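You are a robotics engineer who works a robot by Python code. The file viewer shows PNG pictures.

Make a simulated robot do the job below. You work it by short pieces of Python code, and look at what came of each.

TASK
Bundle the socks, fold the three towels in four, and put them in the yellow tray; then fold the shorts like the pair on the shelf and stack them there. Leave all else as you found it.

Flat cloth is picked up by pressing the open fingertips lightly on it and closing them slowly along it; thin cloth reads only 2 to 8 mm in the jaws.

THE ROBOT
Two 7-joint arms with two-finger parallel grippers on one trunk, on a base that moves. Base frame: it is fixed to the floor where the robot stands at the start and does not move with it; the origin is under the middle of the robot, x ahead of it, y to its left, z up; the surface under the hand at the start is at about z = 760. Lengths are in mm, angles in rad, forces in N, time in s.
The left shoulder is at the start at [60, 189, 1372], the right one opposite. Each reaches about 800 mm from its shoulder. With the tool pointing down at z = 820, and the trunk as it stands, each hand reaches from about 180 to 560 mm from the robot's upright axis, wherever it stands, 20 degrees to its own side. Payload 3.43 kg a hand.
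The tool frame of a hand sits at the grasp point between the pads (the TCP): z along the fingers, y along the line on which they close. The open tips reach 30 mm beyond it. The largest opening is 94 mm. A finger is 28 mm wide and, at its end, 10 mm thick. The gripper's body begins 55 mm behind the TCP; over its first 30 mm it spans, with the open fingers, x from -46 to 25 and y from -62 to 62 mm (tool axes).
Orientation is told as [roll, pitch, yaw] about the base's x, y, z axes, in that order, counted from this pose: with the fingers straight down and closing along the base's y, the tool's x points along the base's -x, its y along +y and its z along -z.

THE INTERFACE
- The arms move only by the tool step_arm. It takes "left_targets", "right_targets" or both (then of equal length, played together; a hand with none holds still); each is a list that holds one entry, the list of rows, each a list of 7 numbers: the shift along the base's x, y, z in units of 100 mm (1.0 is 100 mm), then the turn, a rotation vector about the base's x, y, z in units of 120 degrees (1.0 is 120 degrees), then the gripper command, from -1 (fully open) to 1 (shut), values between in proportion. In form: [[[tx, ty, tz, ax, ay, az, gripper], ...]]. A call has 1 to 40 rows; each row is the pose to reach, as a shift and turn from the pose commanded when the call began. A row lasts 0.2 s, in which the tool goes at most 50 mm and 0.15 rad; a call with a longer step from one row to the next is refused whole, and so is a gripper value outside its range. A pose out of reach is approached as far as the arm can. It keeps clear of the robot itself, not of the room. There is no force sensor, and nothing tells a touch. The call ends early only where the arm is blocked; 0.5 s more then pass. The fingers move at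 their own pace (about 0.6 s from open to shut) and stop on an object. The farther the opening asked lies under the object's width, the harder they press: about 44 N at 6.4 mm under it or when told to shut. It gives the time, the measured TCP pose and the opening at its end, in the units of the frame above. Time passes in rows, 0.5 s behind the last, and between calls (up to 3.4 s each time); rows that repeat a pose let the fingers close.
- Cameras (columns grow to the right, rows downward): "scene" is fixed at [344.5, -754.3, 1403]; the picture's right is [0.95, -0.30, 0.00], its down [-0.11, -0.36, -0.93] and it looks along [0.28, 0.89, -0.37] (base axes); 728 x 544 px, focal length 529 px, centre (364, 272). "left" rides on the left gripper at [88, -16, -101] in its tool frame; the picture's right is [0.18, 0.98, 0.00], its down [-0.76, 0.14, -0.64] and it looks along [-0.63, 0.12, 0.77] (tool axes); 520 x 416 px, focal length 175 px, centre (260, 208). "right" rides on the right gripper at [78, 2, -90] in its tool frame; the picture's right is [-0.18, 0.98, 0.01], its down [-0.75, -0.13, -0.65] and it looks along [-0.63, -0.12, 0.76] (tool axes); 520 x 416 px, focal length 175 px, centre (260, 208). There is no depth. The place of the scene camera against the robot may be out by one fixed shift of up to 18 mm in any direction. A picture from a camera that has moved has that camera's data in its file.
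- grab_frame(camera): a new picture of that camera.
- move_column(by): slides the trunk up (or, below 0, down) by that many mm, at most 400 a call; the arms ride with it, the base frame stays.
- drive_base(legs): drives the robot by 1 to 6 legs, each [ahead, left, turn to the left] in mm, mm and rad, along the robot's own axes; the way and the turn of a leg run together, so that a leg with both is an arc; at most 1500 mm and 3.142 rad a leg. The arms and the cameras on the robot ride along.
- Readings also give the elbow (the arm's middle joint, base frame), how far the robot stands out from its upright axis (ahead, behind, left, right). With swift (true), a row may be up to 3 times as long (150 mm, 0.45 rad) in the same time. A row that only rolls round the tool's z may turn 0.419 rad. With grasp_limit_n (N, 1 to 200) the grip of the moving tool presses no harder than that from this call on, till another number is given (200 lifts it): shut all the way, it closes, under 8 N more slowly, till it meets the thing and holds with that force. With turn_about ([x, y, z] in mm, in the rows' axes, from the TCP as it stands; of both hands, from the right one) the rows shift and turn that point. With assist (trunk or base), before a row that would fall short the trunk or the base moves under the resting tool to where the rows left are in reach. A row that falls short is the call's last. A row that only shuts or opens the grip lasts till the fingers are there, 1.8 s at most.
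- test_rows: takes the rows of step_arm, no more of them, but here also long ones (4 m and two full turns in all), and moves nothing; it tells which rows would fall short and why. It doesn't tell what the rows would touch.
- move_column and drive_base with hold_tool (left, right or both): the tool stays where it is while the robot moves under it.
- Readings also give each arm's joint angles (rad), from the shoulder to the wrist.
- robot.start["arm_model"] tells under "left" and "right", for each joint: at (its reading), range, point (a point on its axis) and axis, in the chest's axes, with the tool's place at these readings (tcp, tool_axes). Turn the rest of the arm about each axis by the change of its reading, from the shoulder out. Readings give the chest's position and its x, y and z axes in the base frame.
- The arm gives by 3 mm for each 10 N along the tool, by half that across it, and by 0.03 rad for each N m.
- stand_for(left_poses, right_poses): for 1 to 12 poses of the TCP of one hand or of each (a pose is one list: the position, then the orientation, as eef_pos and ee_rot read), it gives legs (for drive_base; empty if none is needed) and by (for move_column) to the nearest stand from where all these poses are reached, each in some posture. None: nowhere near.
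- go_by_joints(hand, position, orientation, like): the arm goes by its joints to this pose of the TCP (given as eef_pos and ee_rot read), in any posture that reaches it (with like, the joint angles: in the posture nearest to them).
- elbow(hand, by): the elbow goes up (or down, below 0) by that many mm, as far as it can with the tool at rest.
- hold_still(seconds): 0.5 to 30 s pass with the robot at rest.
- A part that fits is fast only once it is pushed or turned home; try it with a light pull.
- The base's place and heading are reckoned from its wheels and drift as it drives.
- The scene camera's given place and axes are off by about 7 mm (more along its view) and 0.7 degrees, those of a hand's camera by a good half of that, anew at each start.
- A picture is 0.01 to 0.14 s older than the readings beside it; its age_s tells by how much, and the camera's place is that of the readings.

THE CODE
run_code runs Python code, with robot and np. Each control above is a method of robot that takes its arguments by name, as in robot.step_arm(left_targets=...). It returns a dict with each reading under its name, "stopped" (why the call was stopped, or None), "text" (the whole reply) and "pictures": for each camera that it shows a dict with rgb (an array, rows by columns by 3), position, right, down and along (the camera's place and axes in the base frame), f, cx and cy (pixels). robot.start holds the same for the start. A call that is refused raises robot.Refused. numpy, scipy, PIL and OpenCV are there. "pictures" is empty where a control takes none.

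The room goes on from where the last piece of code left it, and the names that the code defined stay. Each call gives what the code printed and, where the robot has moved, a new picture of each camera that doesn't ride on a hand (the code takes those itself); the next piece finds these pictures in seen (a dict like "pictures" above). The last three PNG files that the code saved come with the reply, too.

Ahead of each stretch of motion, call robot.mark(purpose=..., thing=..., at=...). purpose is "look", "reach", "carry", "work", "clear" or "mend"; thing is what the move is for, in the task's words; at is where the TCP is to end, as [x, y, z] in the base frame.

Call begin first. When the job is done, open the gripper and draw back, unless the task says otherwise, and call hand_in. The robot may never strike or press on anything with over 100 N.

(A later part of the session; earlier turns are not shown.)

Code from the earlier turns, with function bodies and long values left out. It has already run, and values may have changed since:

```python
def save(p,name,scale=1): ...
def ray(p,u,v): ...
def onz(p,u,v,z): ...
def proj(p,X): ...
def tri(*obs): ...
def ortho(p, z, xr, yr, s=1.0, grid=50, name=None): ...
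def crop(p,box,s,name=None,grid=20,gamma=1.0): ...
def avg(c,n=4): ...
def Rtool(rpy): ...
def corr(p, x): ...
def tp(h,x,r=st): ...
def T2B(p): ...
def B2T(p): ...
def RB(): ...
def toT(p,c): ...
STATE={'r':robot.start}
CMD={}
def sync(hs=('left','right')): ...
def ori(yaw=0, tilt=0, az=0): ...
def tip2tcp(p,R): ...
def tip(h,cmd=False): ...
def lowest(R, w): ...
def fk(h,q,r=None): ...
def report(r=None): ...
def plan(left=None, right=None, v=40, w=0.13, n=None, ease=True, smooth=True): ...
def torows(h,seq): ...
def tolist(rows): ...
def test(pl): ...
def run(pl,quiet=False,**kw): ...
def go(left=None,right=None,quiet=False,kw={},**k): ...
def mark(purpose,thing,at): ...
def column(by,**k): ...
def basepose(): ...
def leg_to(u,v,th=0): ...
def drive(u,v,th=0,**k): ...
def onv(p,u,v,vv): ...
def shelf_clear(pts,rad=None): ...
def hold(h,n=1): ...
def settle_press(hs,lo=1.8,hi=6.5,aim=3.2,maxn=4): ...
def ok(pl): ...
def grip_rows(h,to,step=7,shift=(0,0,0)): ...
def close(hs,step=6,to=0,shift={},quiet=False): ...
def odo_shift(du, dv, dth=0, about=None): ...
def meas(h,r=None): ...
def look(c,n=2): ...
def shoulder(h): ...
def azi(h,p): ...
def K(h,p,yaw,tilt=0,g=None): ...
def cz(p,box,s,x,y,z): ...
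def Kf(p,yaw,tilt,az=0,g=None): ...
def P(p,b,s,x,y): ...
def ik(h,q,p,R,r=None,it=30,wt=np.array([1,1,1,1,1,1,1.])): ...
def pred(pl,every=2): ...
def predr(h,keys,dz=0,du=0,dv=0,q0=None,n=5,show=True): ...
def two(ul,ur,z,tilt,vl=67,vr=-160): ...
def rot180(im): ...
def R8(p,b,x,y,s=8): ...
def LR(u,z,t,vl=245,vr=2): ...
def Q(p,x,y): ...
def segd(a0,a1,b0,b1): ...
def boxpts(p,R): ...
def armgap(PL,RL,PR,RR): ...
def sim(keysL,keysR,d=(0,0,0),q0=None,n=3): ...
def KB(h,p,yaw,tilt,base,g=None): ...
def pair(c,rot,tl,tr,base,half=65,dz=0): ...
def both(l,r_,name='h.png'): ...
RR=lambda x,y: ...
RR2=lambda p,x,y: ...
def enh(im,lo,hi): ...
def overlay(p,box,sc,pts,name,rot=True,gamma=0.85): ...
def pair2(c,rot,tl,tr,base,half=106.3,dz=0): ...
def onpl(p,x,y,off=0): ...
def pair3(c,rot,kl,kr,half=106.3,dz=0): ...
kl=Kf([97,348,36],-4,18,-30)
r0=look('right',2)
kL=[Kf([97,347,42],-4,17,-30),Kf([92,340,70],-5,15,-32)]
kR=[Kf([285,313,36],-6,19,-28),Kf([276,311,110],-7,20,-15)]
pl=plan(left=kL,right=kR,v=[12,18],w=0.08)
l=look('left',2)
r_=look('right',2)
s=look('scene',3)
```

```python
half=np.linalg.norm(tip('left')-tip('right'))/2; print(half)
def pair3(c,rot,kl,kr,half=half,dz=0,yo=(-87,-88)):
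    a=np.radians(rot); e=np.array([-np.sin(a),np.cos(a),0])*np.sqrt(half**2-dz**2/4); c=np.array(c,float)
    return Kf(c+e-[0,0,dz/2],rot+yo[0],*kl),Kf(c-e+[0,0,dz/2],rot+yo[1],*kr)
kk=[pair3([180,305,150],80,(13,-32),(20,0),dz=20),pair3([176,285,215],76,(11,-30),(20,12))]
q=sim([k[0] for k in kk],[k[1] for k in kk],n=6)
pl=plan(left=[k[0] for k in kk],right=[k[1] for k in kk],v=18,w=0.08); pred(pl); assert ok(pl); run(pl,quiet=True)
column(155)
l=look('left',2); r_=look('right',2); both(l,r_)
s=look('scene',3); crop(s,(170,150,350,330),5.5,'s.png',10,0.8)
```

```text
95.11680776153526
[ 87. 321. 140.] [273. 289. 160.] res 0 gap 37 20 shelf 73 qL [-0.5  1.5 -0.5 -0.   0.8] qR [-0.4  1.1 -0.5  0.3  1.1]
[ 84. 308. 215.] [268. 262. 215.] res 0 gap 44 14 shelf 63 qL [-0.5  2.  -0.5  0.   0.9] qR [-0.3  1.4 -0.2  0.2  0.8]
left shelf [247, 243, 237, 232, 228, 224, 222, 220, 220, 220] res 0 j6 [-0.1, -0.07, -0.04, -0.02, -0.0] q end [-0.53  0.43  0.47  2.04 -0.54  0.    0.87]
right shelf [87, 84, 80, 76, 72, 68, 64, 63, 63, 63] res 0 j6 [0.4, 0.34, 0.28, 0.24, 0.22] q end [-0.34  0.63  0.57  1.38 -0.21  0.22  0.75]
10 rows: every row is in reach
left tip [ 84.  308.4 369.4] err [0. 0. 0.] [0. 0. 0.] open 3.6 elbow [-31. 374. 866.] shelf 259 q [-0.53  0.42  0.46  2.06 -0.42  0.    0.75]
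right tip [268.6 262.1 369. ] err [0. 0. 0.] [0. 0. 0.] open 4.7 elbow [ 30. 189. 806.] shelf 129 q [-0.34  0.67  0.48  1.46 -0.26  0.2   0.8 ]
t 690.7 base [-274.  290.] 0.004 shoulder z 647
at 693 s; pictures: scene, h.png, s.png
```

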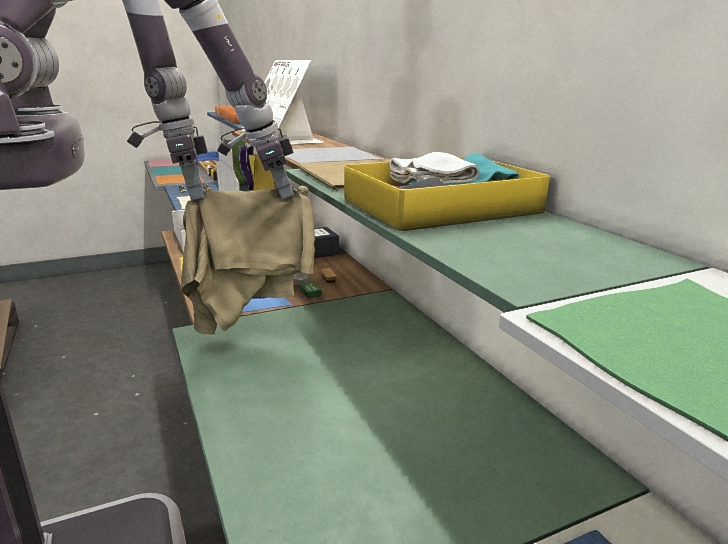

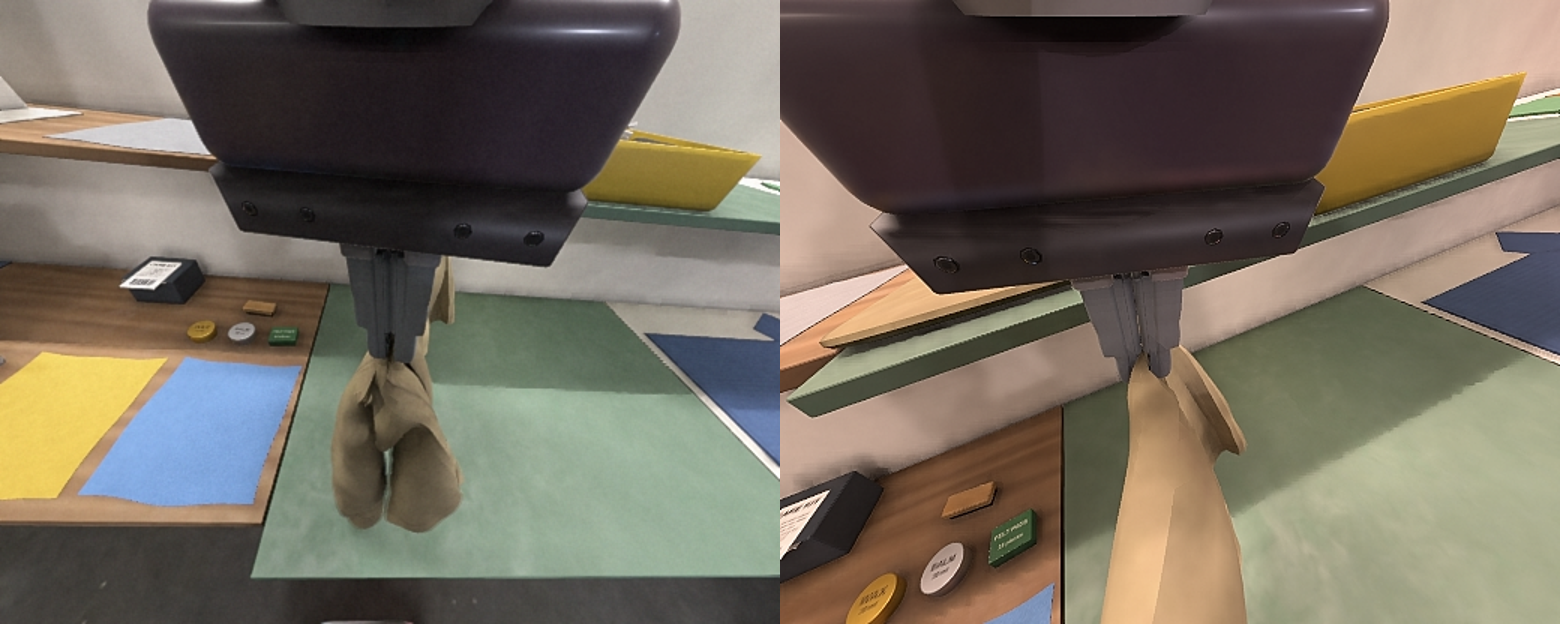

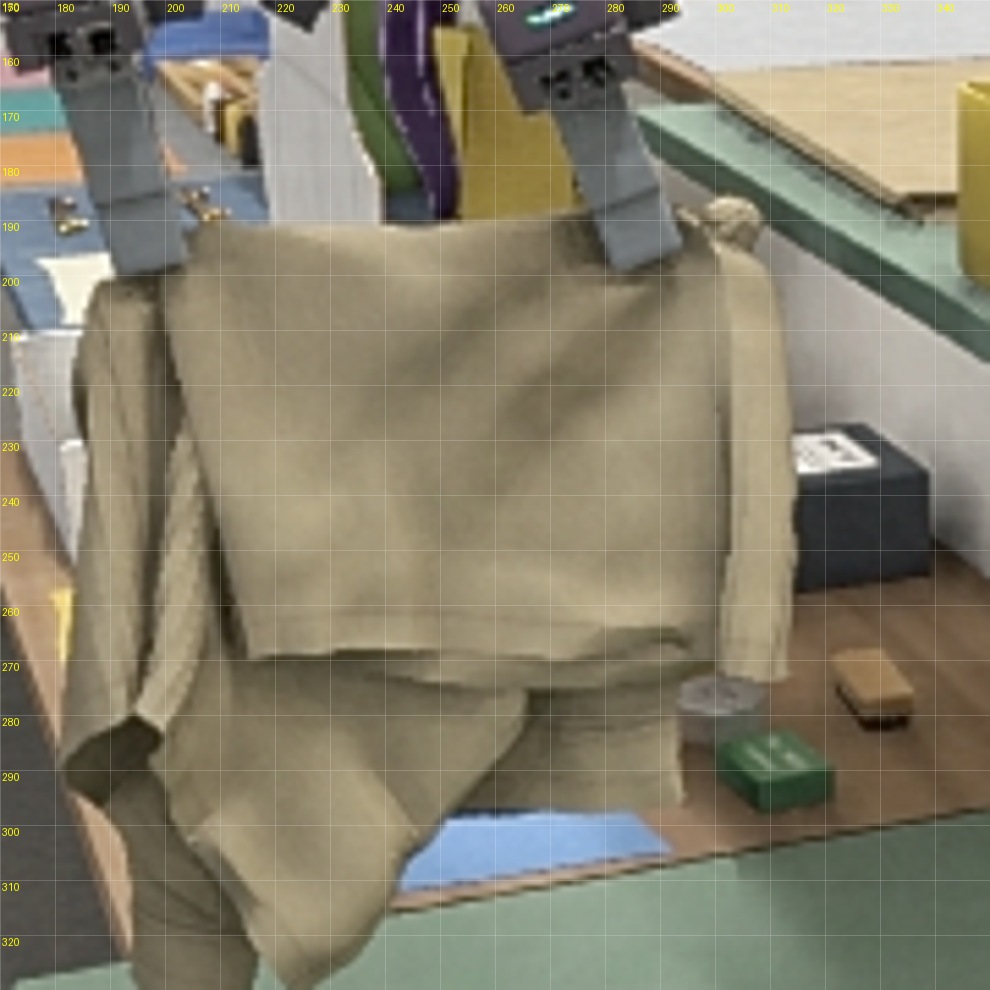

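```python
s=look('scene',6); crop(s,(160,175,330,350),6,'s.png',10,0.75)
l=look('left',4); crop(l,(190,45,320,200),6,None,0,0.7).rotate(180).save('l.png')
a=tip('left'); b_=tip('right'); e=(b_-a); e[2]=0; e/=np.linalg.norm(e); nrm=np.array([-e[1],e[0],0])
for nme,px,off in[('O inner hem',(214,269),-15),('O outer hem',(312,273),-30),('O band end',(293,297),10),('I low',(222,330),0),('I low2',(203,335),10),('I inner hem',(185,290),-25),('I corner',(265,276),0)]:
    print(nme,onpl(s,*px,off))
```

```text
O inner hem (16, -160)
O outer hem (237, -177)
O band end (192, -253)
I low (19, -323)
I low2 (-28, -338)
I inner hem (-51, -203)
I corner (128, -190)
at 693 s; pictures: s.png, l.png
```

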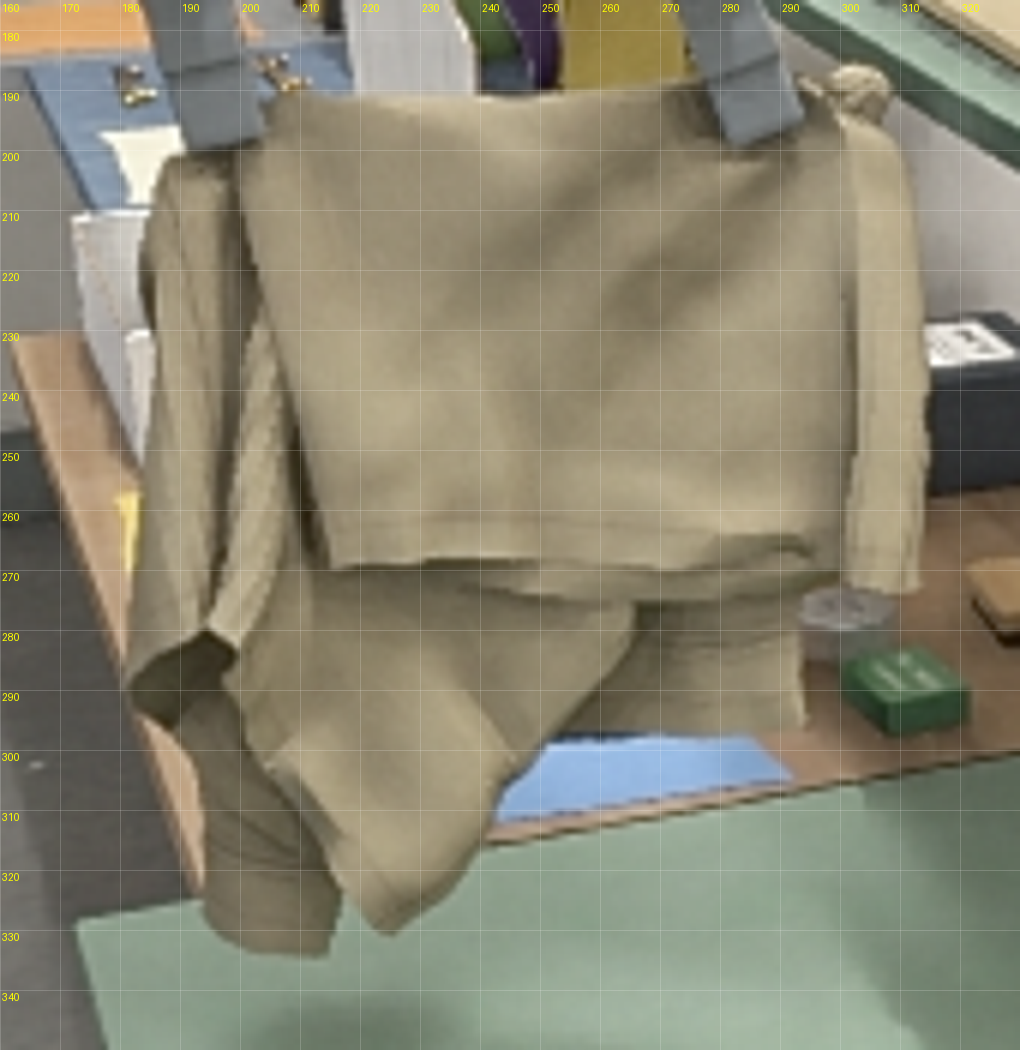

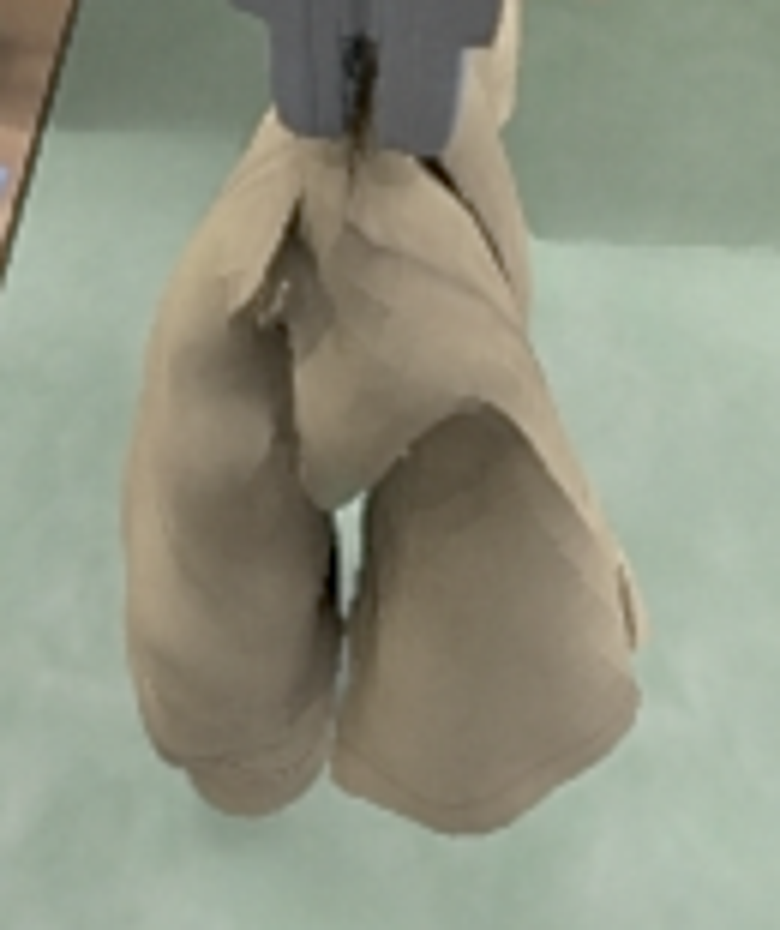

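```python
k0=[pair3([184,200,385],78,(13,-38),(21,2)),pair3([190,120,395],80,(16,-44),(21,-4))]
q=sim([k[0] for k in k0],[k[1] for k in k0],n=6)
dv=-250
kk=[pair3([190,-130,395],80,(16,-44),(21,-4)),pair3([192,-50,300],80,(14,-38),(21,3)),pair3([195,35,200],81,(12,-36),(21,10)),pair3([198,115,105],83,(11,-45),(22,18)),pair3([200,185,32],85,(11,-55),(22,24))]
q2=sim([k[0] for k in kk],[k[1] for k in kk],d=(0,dv,-150),q0=q,n=6)
```

```text
[ 91. 220. 385.] [277. 180. 385.] res 0 gap 39 12 shelf 130 qL [-0.7  2.1 -0.1  0.1  0.7] qR [-0.2  1.5 -0.3  0.2  0.7]
[ 96. 137. 395.] [284. 103. 395.] res 0 gap 33 13 shelf 138 qL [-0.9  1.9 -0.1  0.2  0.8] qR [-0.   1.6 -0.2  0.2  0.3]
[  96. -113.  395.] [ 284. -147.  395.] res 0 gap 30 15 shelf 57 qL [-0.9  1.9 -0.   0.6  0.8] qR [-0.   1.6 -0.1  0.5  0.2]
[ 98. -33. 300.] [286. -67. 300.] res 0 gap 35 13 shelf 69 qL [-0.7  2.2 -0.   0.3  0.6] qR [-0.2  1.6 -0.2  0.3  0.5]
[101.  50. 200.] [289.  20. 200.] res 0 gap 45 11 shelf 46 qL [-0.5  1.8  0.6  0.  -0.2] qR [-0.4  1.4 -0.3  0.2  0.8]
[104. 127. 105.] [292. 103. 105.] res 0 gap 52 9 shelf 50 qL [-0.2  1.1  0.7  0.1 -0.5] qR [-0.5  1.1 -0.4  0.2  0.9]
[105. 193.  32.] [295. 177.  32.] res 0 gap 52 9 shelf 87 qL [ 0.   0.7  0.8  0.2 -0.8] qR [-0.6  0.7 -0.2  0.4  0.8]
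at 693 s; pictures: none, as the robot has not moved
```

```python
mark('mend','shorts',[190,185,60])
k0=[pair3([174,200,368],76,(14,-38),(20,2)),pair3([172,120,366],76,(17,-42),(20,-4))]
pl=plan(left=[k[0] for k in k0],right=[k[1] for k in k0],v=26,w=0.08); pred(pl); assert ok(pl); run(pl,quiet=True)
drive(-278,40)
column(-150,hold_tool='both'); print([x for x in STATE['r']['text'].splitlines() if 'reach' in x or 'short' in x])
kk=[pair3([176,-50,285],77,(15,-38),(20,3)),pair3([182,35,195],79,(14,-34),(21,10)),pair3([190,115,105],82,(14,-36),(22,18)),pair3([196,185,34],85,(14,-40),(22,24))]
q2=sim([k[0] for k in kk],[k[1] for k in kk],n=6)
s=look('scene',3); crop(s,(160,180,460,480),3.4,'s.png',10,0.8)
```

```text
left shelf [257, 258, 260, 261, 262, 263, 264, 265] res 0 j6 [0.0, 0.03, 0.07, 0.11] q end [-0.88  0.55  0.5   1.68 -0.35  0.12  1.03]
right shelf [128, 128, 128, 129, 129, 129, 128, 128] res 0 j6 [0.19, 0.16, 0.12, 0.09] q end [-0.    0.64  0.44  1.63 -0.29  0.09  0.5 ]
8 rows: every row is in reach
left tip [  76.  -119.   365.7] err [0. 0. 0.] [0. 0. 0.] open 3.6 elbow [-67.  36. 830.] shelf 270 q [-0.88  0.52  0.56  1.65 -0.37  0.13  1.04]
right tip [ 261.  -164.1  366.4] err [0. 0. 0.] [0. 0. 0.] open 4.7 elbow [  34. -160.  820.] shelf 133 q [-0.    0.63  0.45  1.63 -0.26  0.09  0.47]
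t 698.9 base [-278.   31.] -0.002 shoulder z 647
left tip [  76.  -117.3  365.8] err [0. 0. 0.] [0. 0. 0.] open 3.6 elbow [-116.   96.  763.] shelf 271 q [-0.88  0.22  0.44  1.69 -0.1   0.49  0.76]
right tip [ 261.  -162.3  366.5] err [0. 0. 0.] [0. 0. 0.] open 4.7 elbow [ -39. -158.  754.] shelf 133 q [-0.    0.31  0.4   1.64 -0.06  0.45  0.27]
t 705.4 base [-278.   31.] -0.002 shoulder z 504
[]
[ 83. -29. 285.] [269. -71. 285.] res 0 gap 57 17 shelf 75 qL [-0.7  1.8 -0.   0.2  0.6] qR [-0.2  1.5 -0.2  0.3  0.6]
[ 89.  53. 195.] [275.  17. 195.] res 0 gap 57 15 shelf 60 qL [-0.5  1.6  0.4  0.1 -0.1] qR [-0.4  1.3 -0.4  0.2  0.9]
[ 96. 128. 105.] [284. 102. 105.] res 18 gap 52 9 shelf 64 qL [-0.2  1.1  1.1  0.1 -0.9] qR [-0.5  1.  -0.4  0.2  0.9]
[101. 193.  34.] [291. 177.  34.] res 18 gap 53 6 shelf 94 qL [ 0.   0.8  1.5  0.2 -1.6] qR [-0.6  0.5 -0.2  0.4  0.8]
at 706 s; pictures: scene, s.png
```

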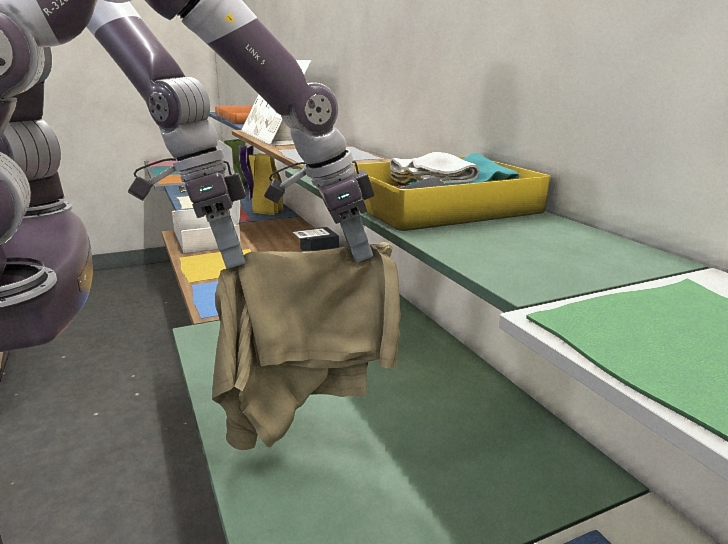

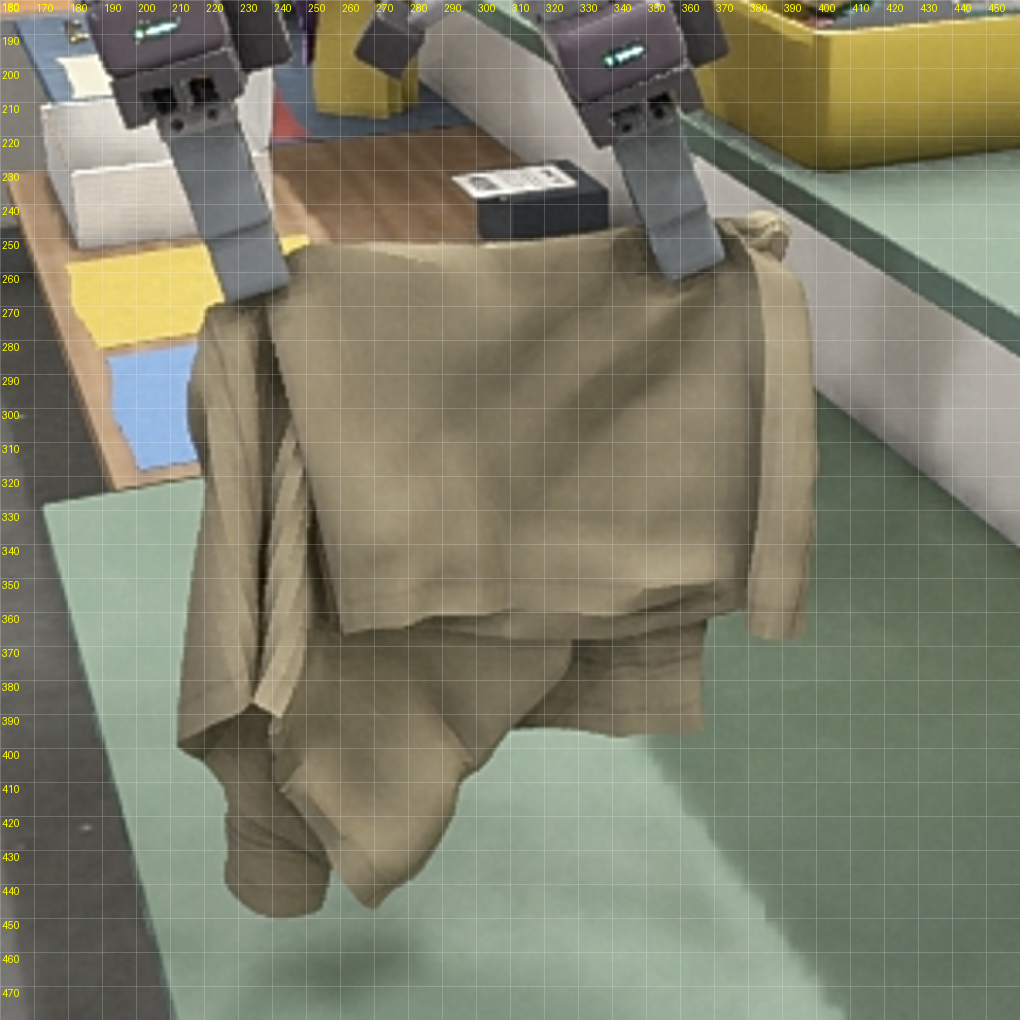

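```python
b=(-278,31)
def pair4(c,rot,tl,tr,base,half=half,dz=0,yo=(-87,-88)):
    a=np.radians(rot); e=np.array([-np.sin(a),np.cos(a),0])*np.sqrt(half**2-dz**2/4); c=np.array(c,float)
    return KB('left',c+e-[0,0,dz/2],rot+yo[0],tl,base),KB('right',c-e+[0,0,dz/2],rot+yo[1],tr,base)
kk=[pair4([176,-50,285],77,16,20,b),pair4([182,35,195],79,17,21,b),pair4([190,115,105],82,19,22,b),pair4([196,185,36],85,20,23,b)]
q2=sim([k[0] for k in kk],[k[1] for k in kk],n=6)
pl=plan(left=[k[0] for k in kk],right=[k[1] for k in kk],v=24,w=0.08); pred(pl); assert ok(pl); run(pl)
l=look('left',2); r_=look('right',2); both(l,r_)
s=look('scene',3); crop(s,(180,300,400,470),5,'s.png',10,0.8)
ortho(s,15,(0,420),(-200,280),2.2,50,'o.png')
```

```text
[ 83. -29. 285.] [269. -71. 285.] res 0 gap 59 19 shelf 74 qL [-0.7  1.9 -0.   0.2  0.5] qR [-0.2  1.6 -0.   0.3  0.4]
[ 89.  53. 195.] [275.  17. 195.] res 0 gap 62 21 shelf 58 qL [-0.5  1.6 -0.2 -0.   0.5] qR [-0.3  1.4 -0.   0.2  0.5]
[ 96. 128. 105.] [284. 102. 105.] res 145 gap -12 17 shelf 61 qL [-0.3  1.2 -0.  -0.1  0.2] qR [-0.5  1.  -0.   0.2  0.6]
[101. 193.  36.] [291. 177.  36.] res 0 gap 71 28 shelf 89 qL [-0.1  0.9 -0.  -0.3  0.1] qR [-0.6  0.6 -0.   0.4  0.6]
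left shelf [265, 259, 252, 245, 239, 234, 231, 230, 229, 229, 230, 231, 233, 236, 241, 246, 252, 250, 245, 240, 236, 235] res 0 j6 [0.47, 0.36, 0.25, 0.12, 0.01, -0.07, -0.19, -0.3, -0.38, -0.44, -0.48] q end [-0.08  0.72  1.2   1.35 -0.   -0.49  0.05]
right shelf [126, 116, 105, 94, 83, 74, 67, 62, 60, 58, 58, 60, 64, 70, 75, 81, 86, 92, 98, 106, 113, 117] res 0 j6 [0.44, 0.37, 0.31, 0.25, 0.2, 0.16, 0.15, 0.15, 0.17, 0.23, 0.32] q end [-0.58  1.63  0.16  0.6  -0.01  0.35  0.64]
22 rows: every row is in reach
left tip [100.8 194.   36.2] err [-0.6  0.9  0.1] [-0.005 -0.004 -0.005] open 3.6 elbow [ 42. 200. 535.] shelf 224 q [-0.08  0.82  1.03  1.51 -0.01 -0.57  0.05]
right tip [291.  176.5  36.1] err [ 0.3 -0.1  0.1] [-0.001  0.003 -0.004] open 4.7 elbow [ 40.  13. 432.] shelf 117 q [-0.58  1.6   0.18  0.63 -0.01  0.34  0.65]
t 711.6 base [-279.   31.] -0.002 shoulder z 504
at 712 s; pictures: scene, h.png, s.png, o.png
```

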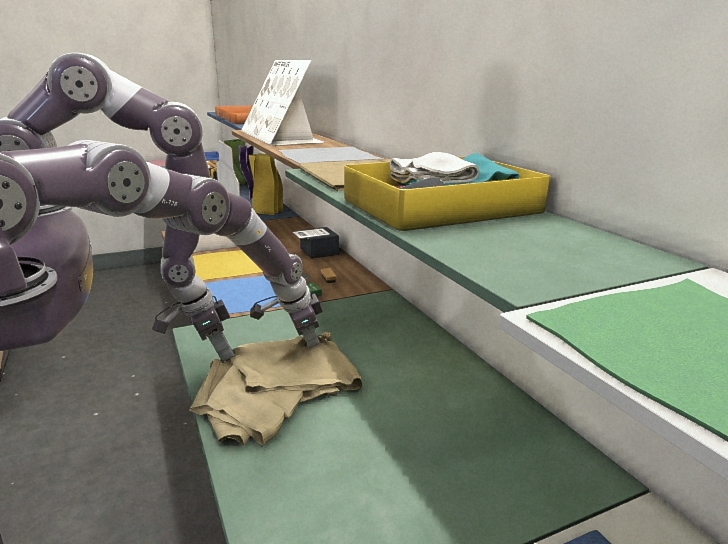

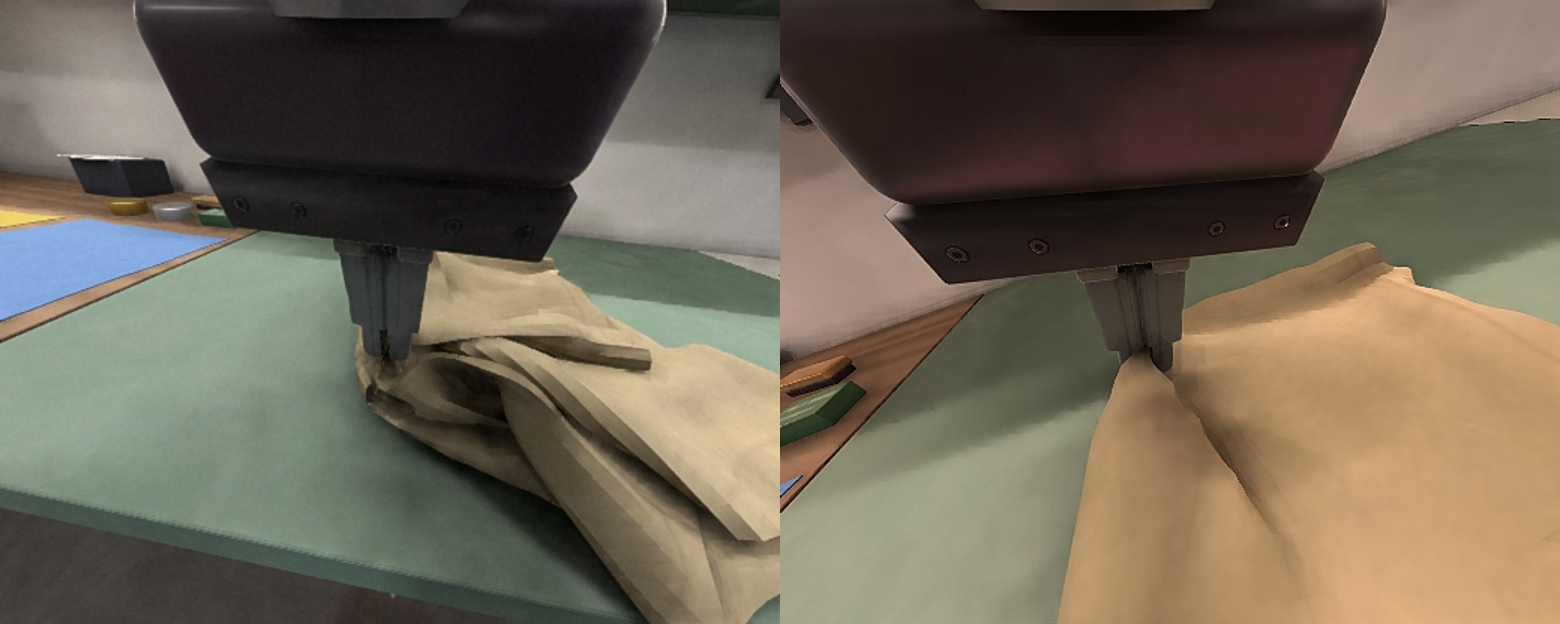

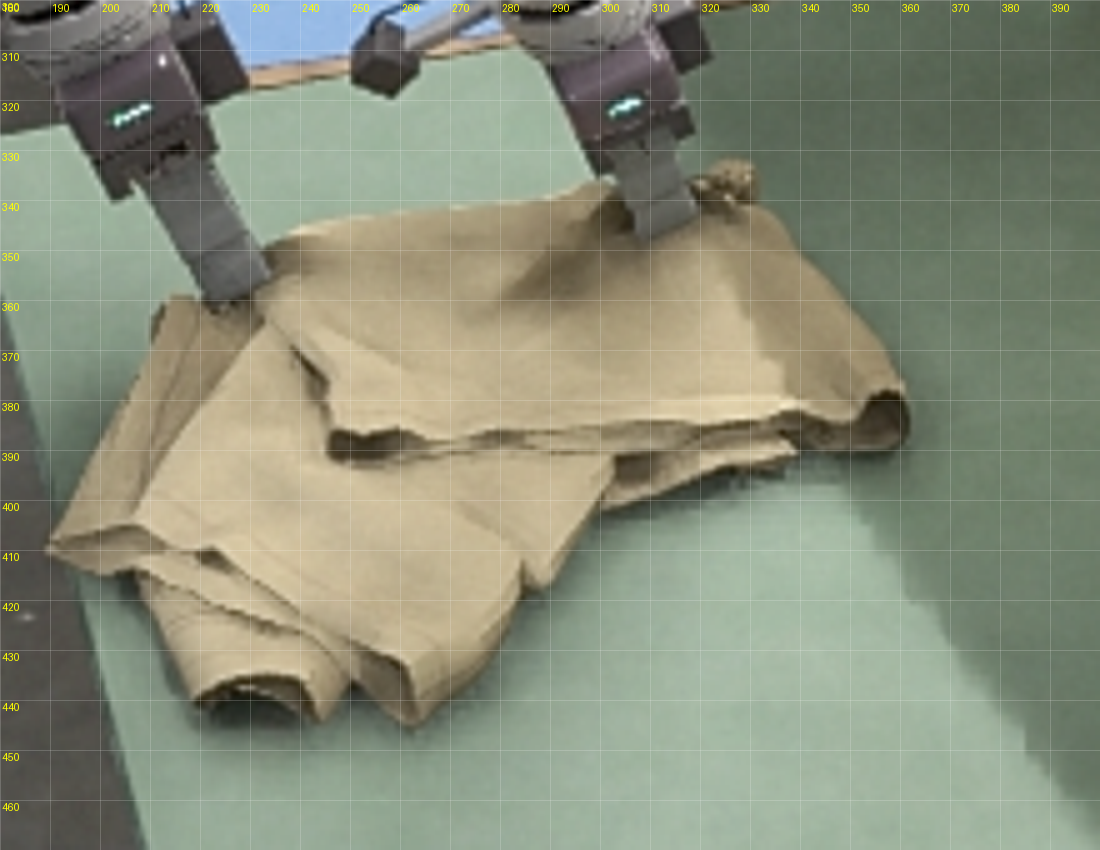

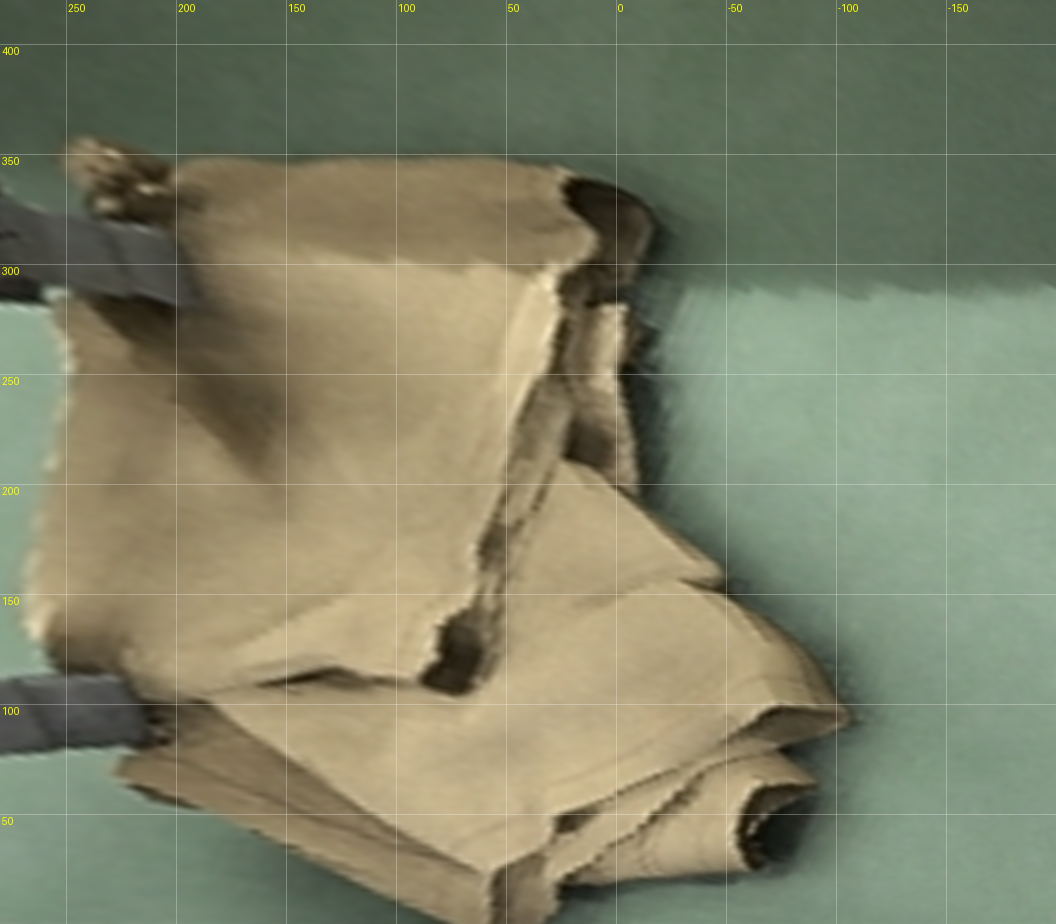

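```python
b=(-268,225); d=(b[0]+279,b[1]-31,0)
L0=(tip('left',True),CMD['left'][1]); R0_=(tip('right',True),CMD['right'][1])
kR=[R0_,Kf([300,150,85],-3,24,10),Kf([318,20,50],-4,24,-3),Kf([318,20,8],-4,24,0),Kf([318,80,120],-4,28,2),Kf([318,180,165],-4,31,12),Kf([320,280,110],-4,30,20),Kf([322,335,28],-4,29,26)]
q=sim([L0]*len(kR),kR,d=d,n=6)
```

```text
[101. 193.  36.] [291. 177.  36.] res 0 gap 6 30 shelf 104 qL [-0.8  1.4  0.7 -0.4  0.1] qR [-0.2  0.5  0.7  0.2 -0.4]
[101. 193.  36.] [300 150  85] res 0 gap 8 31 shelf 93 qL [-0.8  1.4  0.7 -0.4  0.1] qR [-0.2  1.1  0.6 -0.  -0.3]
[101. 193.  36.] [318  20  50] res 0 gap 31 46 shelf 91 qL [-0.8  1.4  0.7 -0.4  0.1] qR [ 0.   0.9  0.4 -0.  -0.4]
[101. 193.  36.] [318  20   8] res 0 gap 68 101 shelf 94 qL [-0.8  1.4  0.7 -0.4  0.1] qR [ 0.   0.6  0.4  0.  -0.4]
[101. 193.  36.] [318  80 120] res 0 gap 56 72 shelf 79 qL [-0.8  1.4  0.7 -0.4  0.1] qR [-0.1  1.   0.5 -0.1 -0.4]
[101. 193.  36.] [318 180 165] res 0 gap 21 66 shelf 62 qL [-0.8  1.4  0.7 -0.4  0.1] qR [-0.3  1.1  0.6 -0.1 -0.3]
[101. 193.  36.] [320 280 110] res 0 gap -35 56 shelf 66 qL [-0.8  1.4  0.7 -0.4  0.1] qR [-0.5  1.1  0.8 -0.1 -0.3]
[101. 193.  36.] [322 335  28] res 0 gap -82 43 shelf 89 qL [-0.8  1.4  0.7 -0.4  0.1] qR [-0.5  1.   2.7 -0.1 -2.1]
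at 712 s; pictures: none, as the robot has not moved
```

```python
pL=tip('left',True); pR=tip('right',True)
kL=[(pL+[0,8,3],CMD['left'][1],40),(pL+[0,10,55],CMD['left'][1],46),K('left',[170,150,115],-2,18,52),K('left',[290,40,95],-3,23,56),Kf([316,5,60],-3,23,-12,56)]
kR=[(pR+[0,12,3],CMD['right'][1],44),(pR+[-4,6,60],CMD['right'][1],48),K('right',[255,20,125],-3,20,48),K('right',[200,-140,130],-10,15,48),K('right',[190,-165,130],-15,14,48)]
q=sim(kL,kR,n=6)
kL2=[Kf([316,5,8],-3,23,-10),K('left',[316,70,120],-3,28),K('left',[316,180,165],-3,31),K('left',[318,290,105],-3,29),K('left',[320,345,28],-3,27)]
q=sim(kL2,[kR[-1]]*5,q0=q,n=6)
q=sim([kL2[-1]]*3,[K('right',[205,20,10],-50,14),K('right',[290,90,70],-30,22),K('right',[325,175,25],-5,25)],q0=q,n=6)
```

```text
[101. 201.  39.] [291. 189.  39.] res 0 gap 59 29 shelf 116 qL [-0.1  1.5 -0.  -0.6  0. ] qR [-0.6  0.6 -0.   0.4  0.7]
[101. 203.  91.] [287. 183.  96.] res 0 gap 59 27 shelf 86 qL [-0.   1.7 -0.  -0.5  0. ] qR [-0.6  0.8 -0.   0.3  0.7]
[170 150 115] [255  20 125] res 0 gap 49 15 shelf 88 qL [-0.2  1.6  0.  -0.2  0.1] qR [-0.4  1.3 -0.   0.   0.4]
[290  40  95] [ 200 -140  130] res 0 gap 61 28 shelf 90 qL [-0.3  1.1  0.   0.   0.3] qR [-0.   1.5 -0.  -0.1  0.2]
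[316   5  60] [ 190 -165  130] res 0 gap 95 76 shelf 88 qL [-0.4  0.8 -0.4  0.2  0.7] qR [ 0.   1.6 -0.  -0.1  0.3]
[316   5   8] [ 190 -165  130] res 0 gap 90 82 shelf 92 qL [-0.4  0.6 -0.4  0.3  0.7] qR [ 0.   1.6 -0.  -0.1  0.3]
[316  70 120] [ 190 -165  130] res 0 gap 103 102 shelf 75 qL [-0.3  1.  -0.5  0.   0.7] qR [ 0.   1.6 -0.  -0.1  0.3]
[316 180 165] [ 190 -165  130] res 0 gap 180 154 shelf 62 qL [-0.1  0.9 -0.6  0.   0.6] qR [ 0.   1.6 -0.  -0.1  0.3]
[318 290 105] [ 190 -165  130] res 0 gap 260 249 shelf 67 qL [ 0.1  0.8 -0.7  0.   0.5] qR [ 0.   1.6 -0.  -0.1  0.3]
[320 345  28] [ 190 -165  130] res 0 gap 262 334 shelf 93 qL [ 0.2  0.8 -0.8  0.   0.5] qR [ 0.   1.6 -0.  -0.1  0.3]
[320 345  28] [205  20  10] res 0 gap 205 204 shelf 109 qL [ 0.2  0.8 -0.8  0.   0.5] qR [-0.4  1.1  0.2  0.   1. ]
[320 345  28] [290  90  70] res 0 gap 147 127 shelf 94 qL [ 0.2  0.8 -0.8  0.   0.5] qR [-0.5  1.4  0.   0.1  1. ]
[320 345  28] [325 175  25] res 3 gap 83 58 shelf 95 qL [ 0.2  0.8 -0.8  0.   0.5] qR [-0.5  0.3  0.   0.6  0.6]
at 712 s; pictures: none, as the robot has not moved
```

```python
mark('mend','shorts',[316,5,40])
kL=[(pL+[0,8,3],CMD['left'][1],40),(pL+[0,10,55],CMD['left'][1],46),K('left',[170,150,125],-2,19,52),K('left',[280,45,128],-3,25,56),Kf([312,5,120],-3,25,-14,56)]
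kR=[(pR+[0,12,3],CMD['right'][1],44),(pR+[-4,6,60],CMD['right'][1],48),K('right',[255,20,140],-3,20,48),K('right',[200,-140,165],-15,15,48),K('right',[190,-165,170],-25,14,48)]
pl=plan(left=kL,right=kR,v=[10,22,32,32,24],w=0.1); pred(pl); assert ok(pl); run(pl,quiet=True)
column(-50)
l=look('left',3); r_=look('right',3); both(l,r_)
ortho(l,22,(200,400),(-100,240),3.2,25,'o.png')
```

```text
left shelf [222, 222, 224, 232, 240, 241, 237, 221, 203, 186, 170, 155, 138, 120, 104, 91, 79, 72, 69] res 0 j6 [-0.56, -0.55, -0.52, -0.45, -0.33, -0.22, -0.14, -0.05, -0.05, -0.09] q end [-0.42  1.39 -0.22  1.49  2.2  -0.09 -1.85]
right shelf [117, 117, 113, 100, 87, 84, 83, 85, 88, 91, 95, 100, 107, 114, 120, 125, 128, 130, 130] res 0 j6 [0.35, 0.37, 0.31, 0.25, 0.13, 0.05, 0.04, 0.04, 0.02, 0.01] q end [0.02 0.57 0.7  1.61 0.17 0.01 0.24]
19 rows: every row is in reach
left tip [311.2   5.8  70.3] err [0. 0. 0.] [0. 0. 0.] open 55.6 elbow [ 41. 106. 488.] shelf 95 q [-0.42  0.96  0.77  0.78 -0.35  0.21  0.69]
right tip [ 190.  -166.2  120.5] err [0. 0. 0.] [0. 0. 0.] open 47.6 elbow [  38. -163.  607.] shelf 146 q [ 0.02  0.63  0.58  1.7   0.04 -0.02  0.37]
t 717.7 base [-279.   31.] -0.002 shoulder z 456
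at 718 s; pictures: scene, h.png, o.png
```

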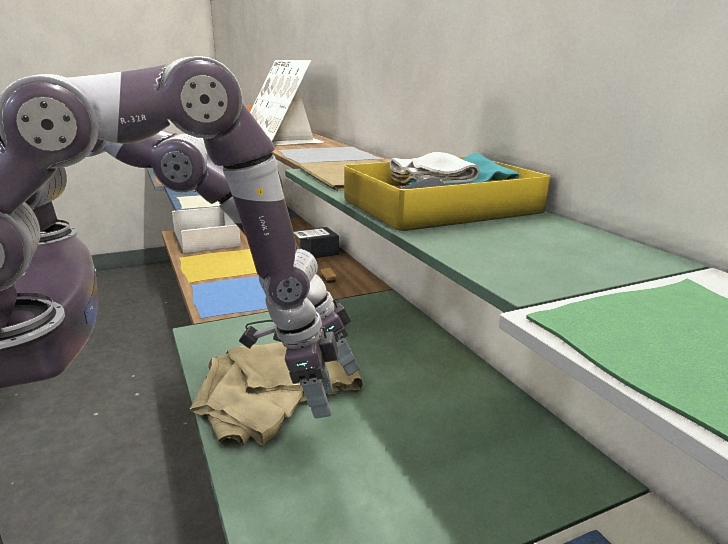

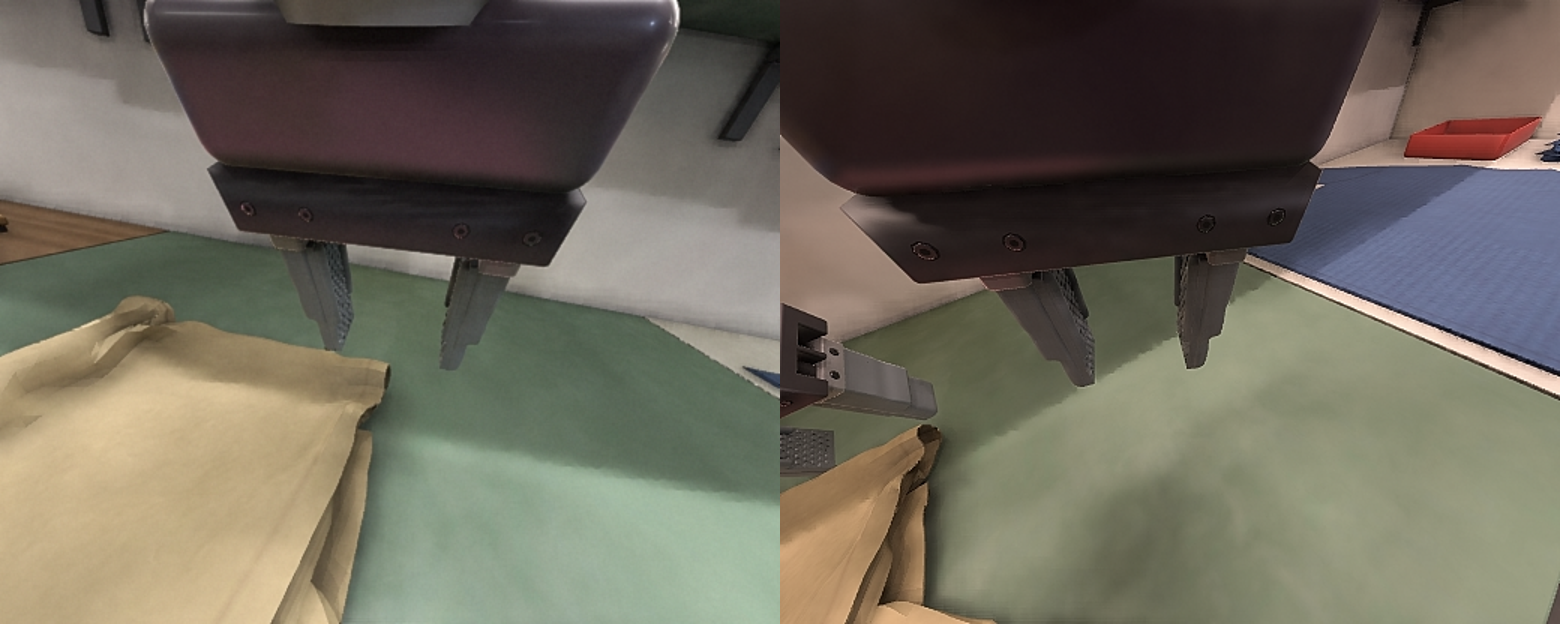

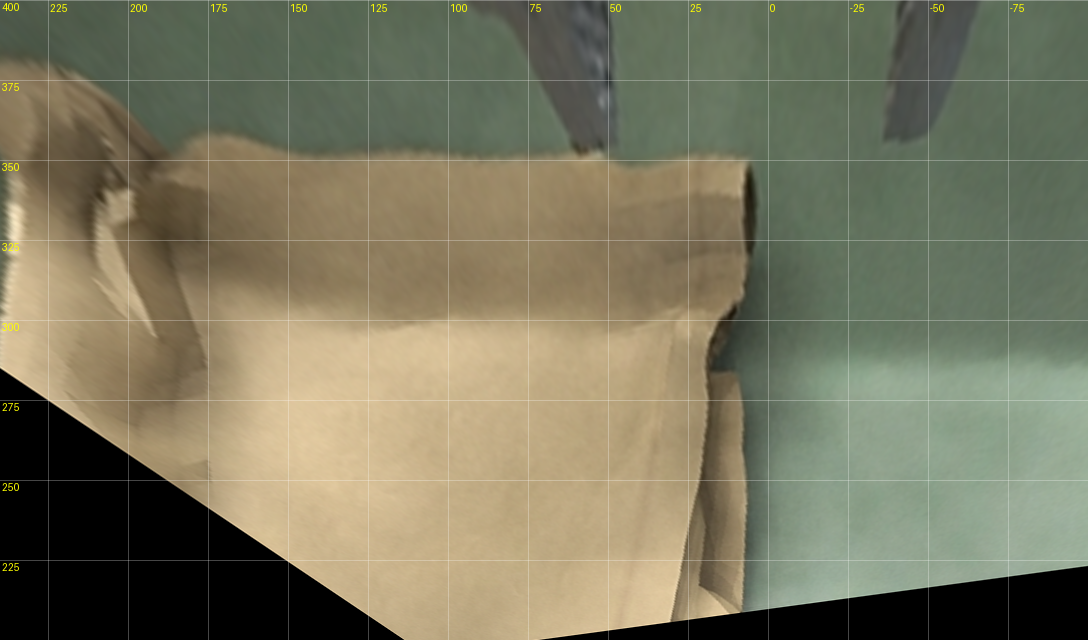

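```python
pl=plan(left=[Kf([321,19,42],-3,24,-8,52),Kf([322,20,9],-3,24,-6,52)],v=[20,13],w=0.08); pred(pl); assert ok(pl); run(pl,quiet=True)
settle_press(['left'])
close(['left'],step=6,shift={'left':(0,10,0)})
mark('mend','shorts',[325,350,55])
kL2=[Kf([321,36,45],-3,24,-12),K('left',[320,85,125],-3,28),K('left',[320,190,168],-3,31),K('left',[322,300,110],-3,29),K('left',[325,358,28],-3,27)]
pl=plan(left=kL2,v=[14,26,26,26,22],w=0.08); pred(pl); assert ok(pl); run(pl)
l=look('left',2); r_=look('right',2); both(l,r_)
s=look('scene',3); crop(s,(180,280,380,460),5.2,'s.png',10,0.8)
```

```text
left shelf [95, 97, 103, 110, 115, 118] res 0 j6 [0.23, 0.28, 0.28] q end [-0.41  1.24  0.66  0.57 -0.44  0.29  0.75]
6 rows: every row is in reach
pressed: {'left': (np.float64(10.3), np.float64(4.3))}
left tip [323.6  27.8  10.1] err [ 1.4 -2.1  4. ] [-0.    -0.008 -0.001] open 6.5 elbow [ 48. 111. 425.] shelf 118 q [-0.39  1.22  0.7   0.58 -0.46  0.26  0.76]
right tip [ 190.  -166.5  120.5] err [-0.  -0.3  0. ] [-0.001 -0.002 -0.   ] open 47.6 elbow [  38. -164.  607.] shelf 147 q [ 0.02  0.64  0.57  1.71  0.06 -0.02  0.35]
t 722.0 base [-279.   31.] -0.002 shoulder z 456
left shelf [116, 110, 102, 94, 86, 78, 71, 66, 62, 58, 56, 57, 59, 64, 71, 78, 84, 89, 93, 97, 102, 104] res 0 j6 [0.26, 0.22, 0.16, 0.07, 0.05, 0.01, -0.02, -0.03, -0.01, -0.02, -0.01] q end [ 0.25  1.16  0.52  1.   -0.38 -0.    0.08]
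22 rows: every row is in reach
left tip [325.6 357.9  27.7] err [ 0.5 -0.1 -0.3] [-0.001 -0.004 -0.001] open 6.2 elbow [ 70. 294. 469.] shelf 106 q [ 0.25  1.12  0.58  0.96 -0.4  -0.    0.1 ]
right tip [ 190.3 -165.5  120.6] err [0.3 0.8 0.1] [-0.003 -0.001 -0.   ] open 47.6 elbow [  39. -162.  607.] shelf 147 q [ 0.02  0.64  0.57  1.72  0.07 -0.03  0.35]
t 727.5 base [-279.   31.] -0.002 shoulder z 456
at 728 s; pictures: scene, h.png, s.png
```

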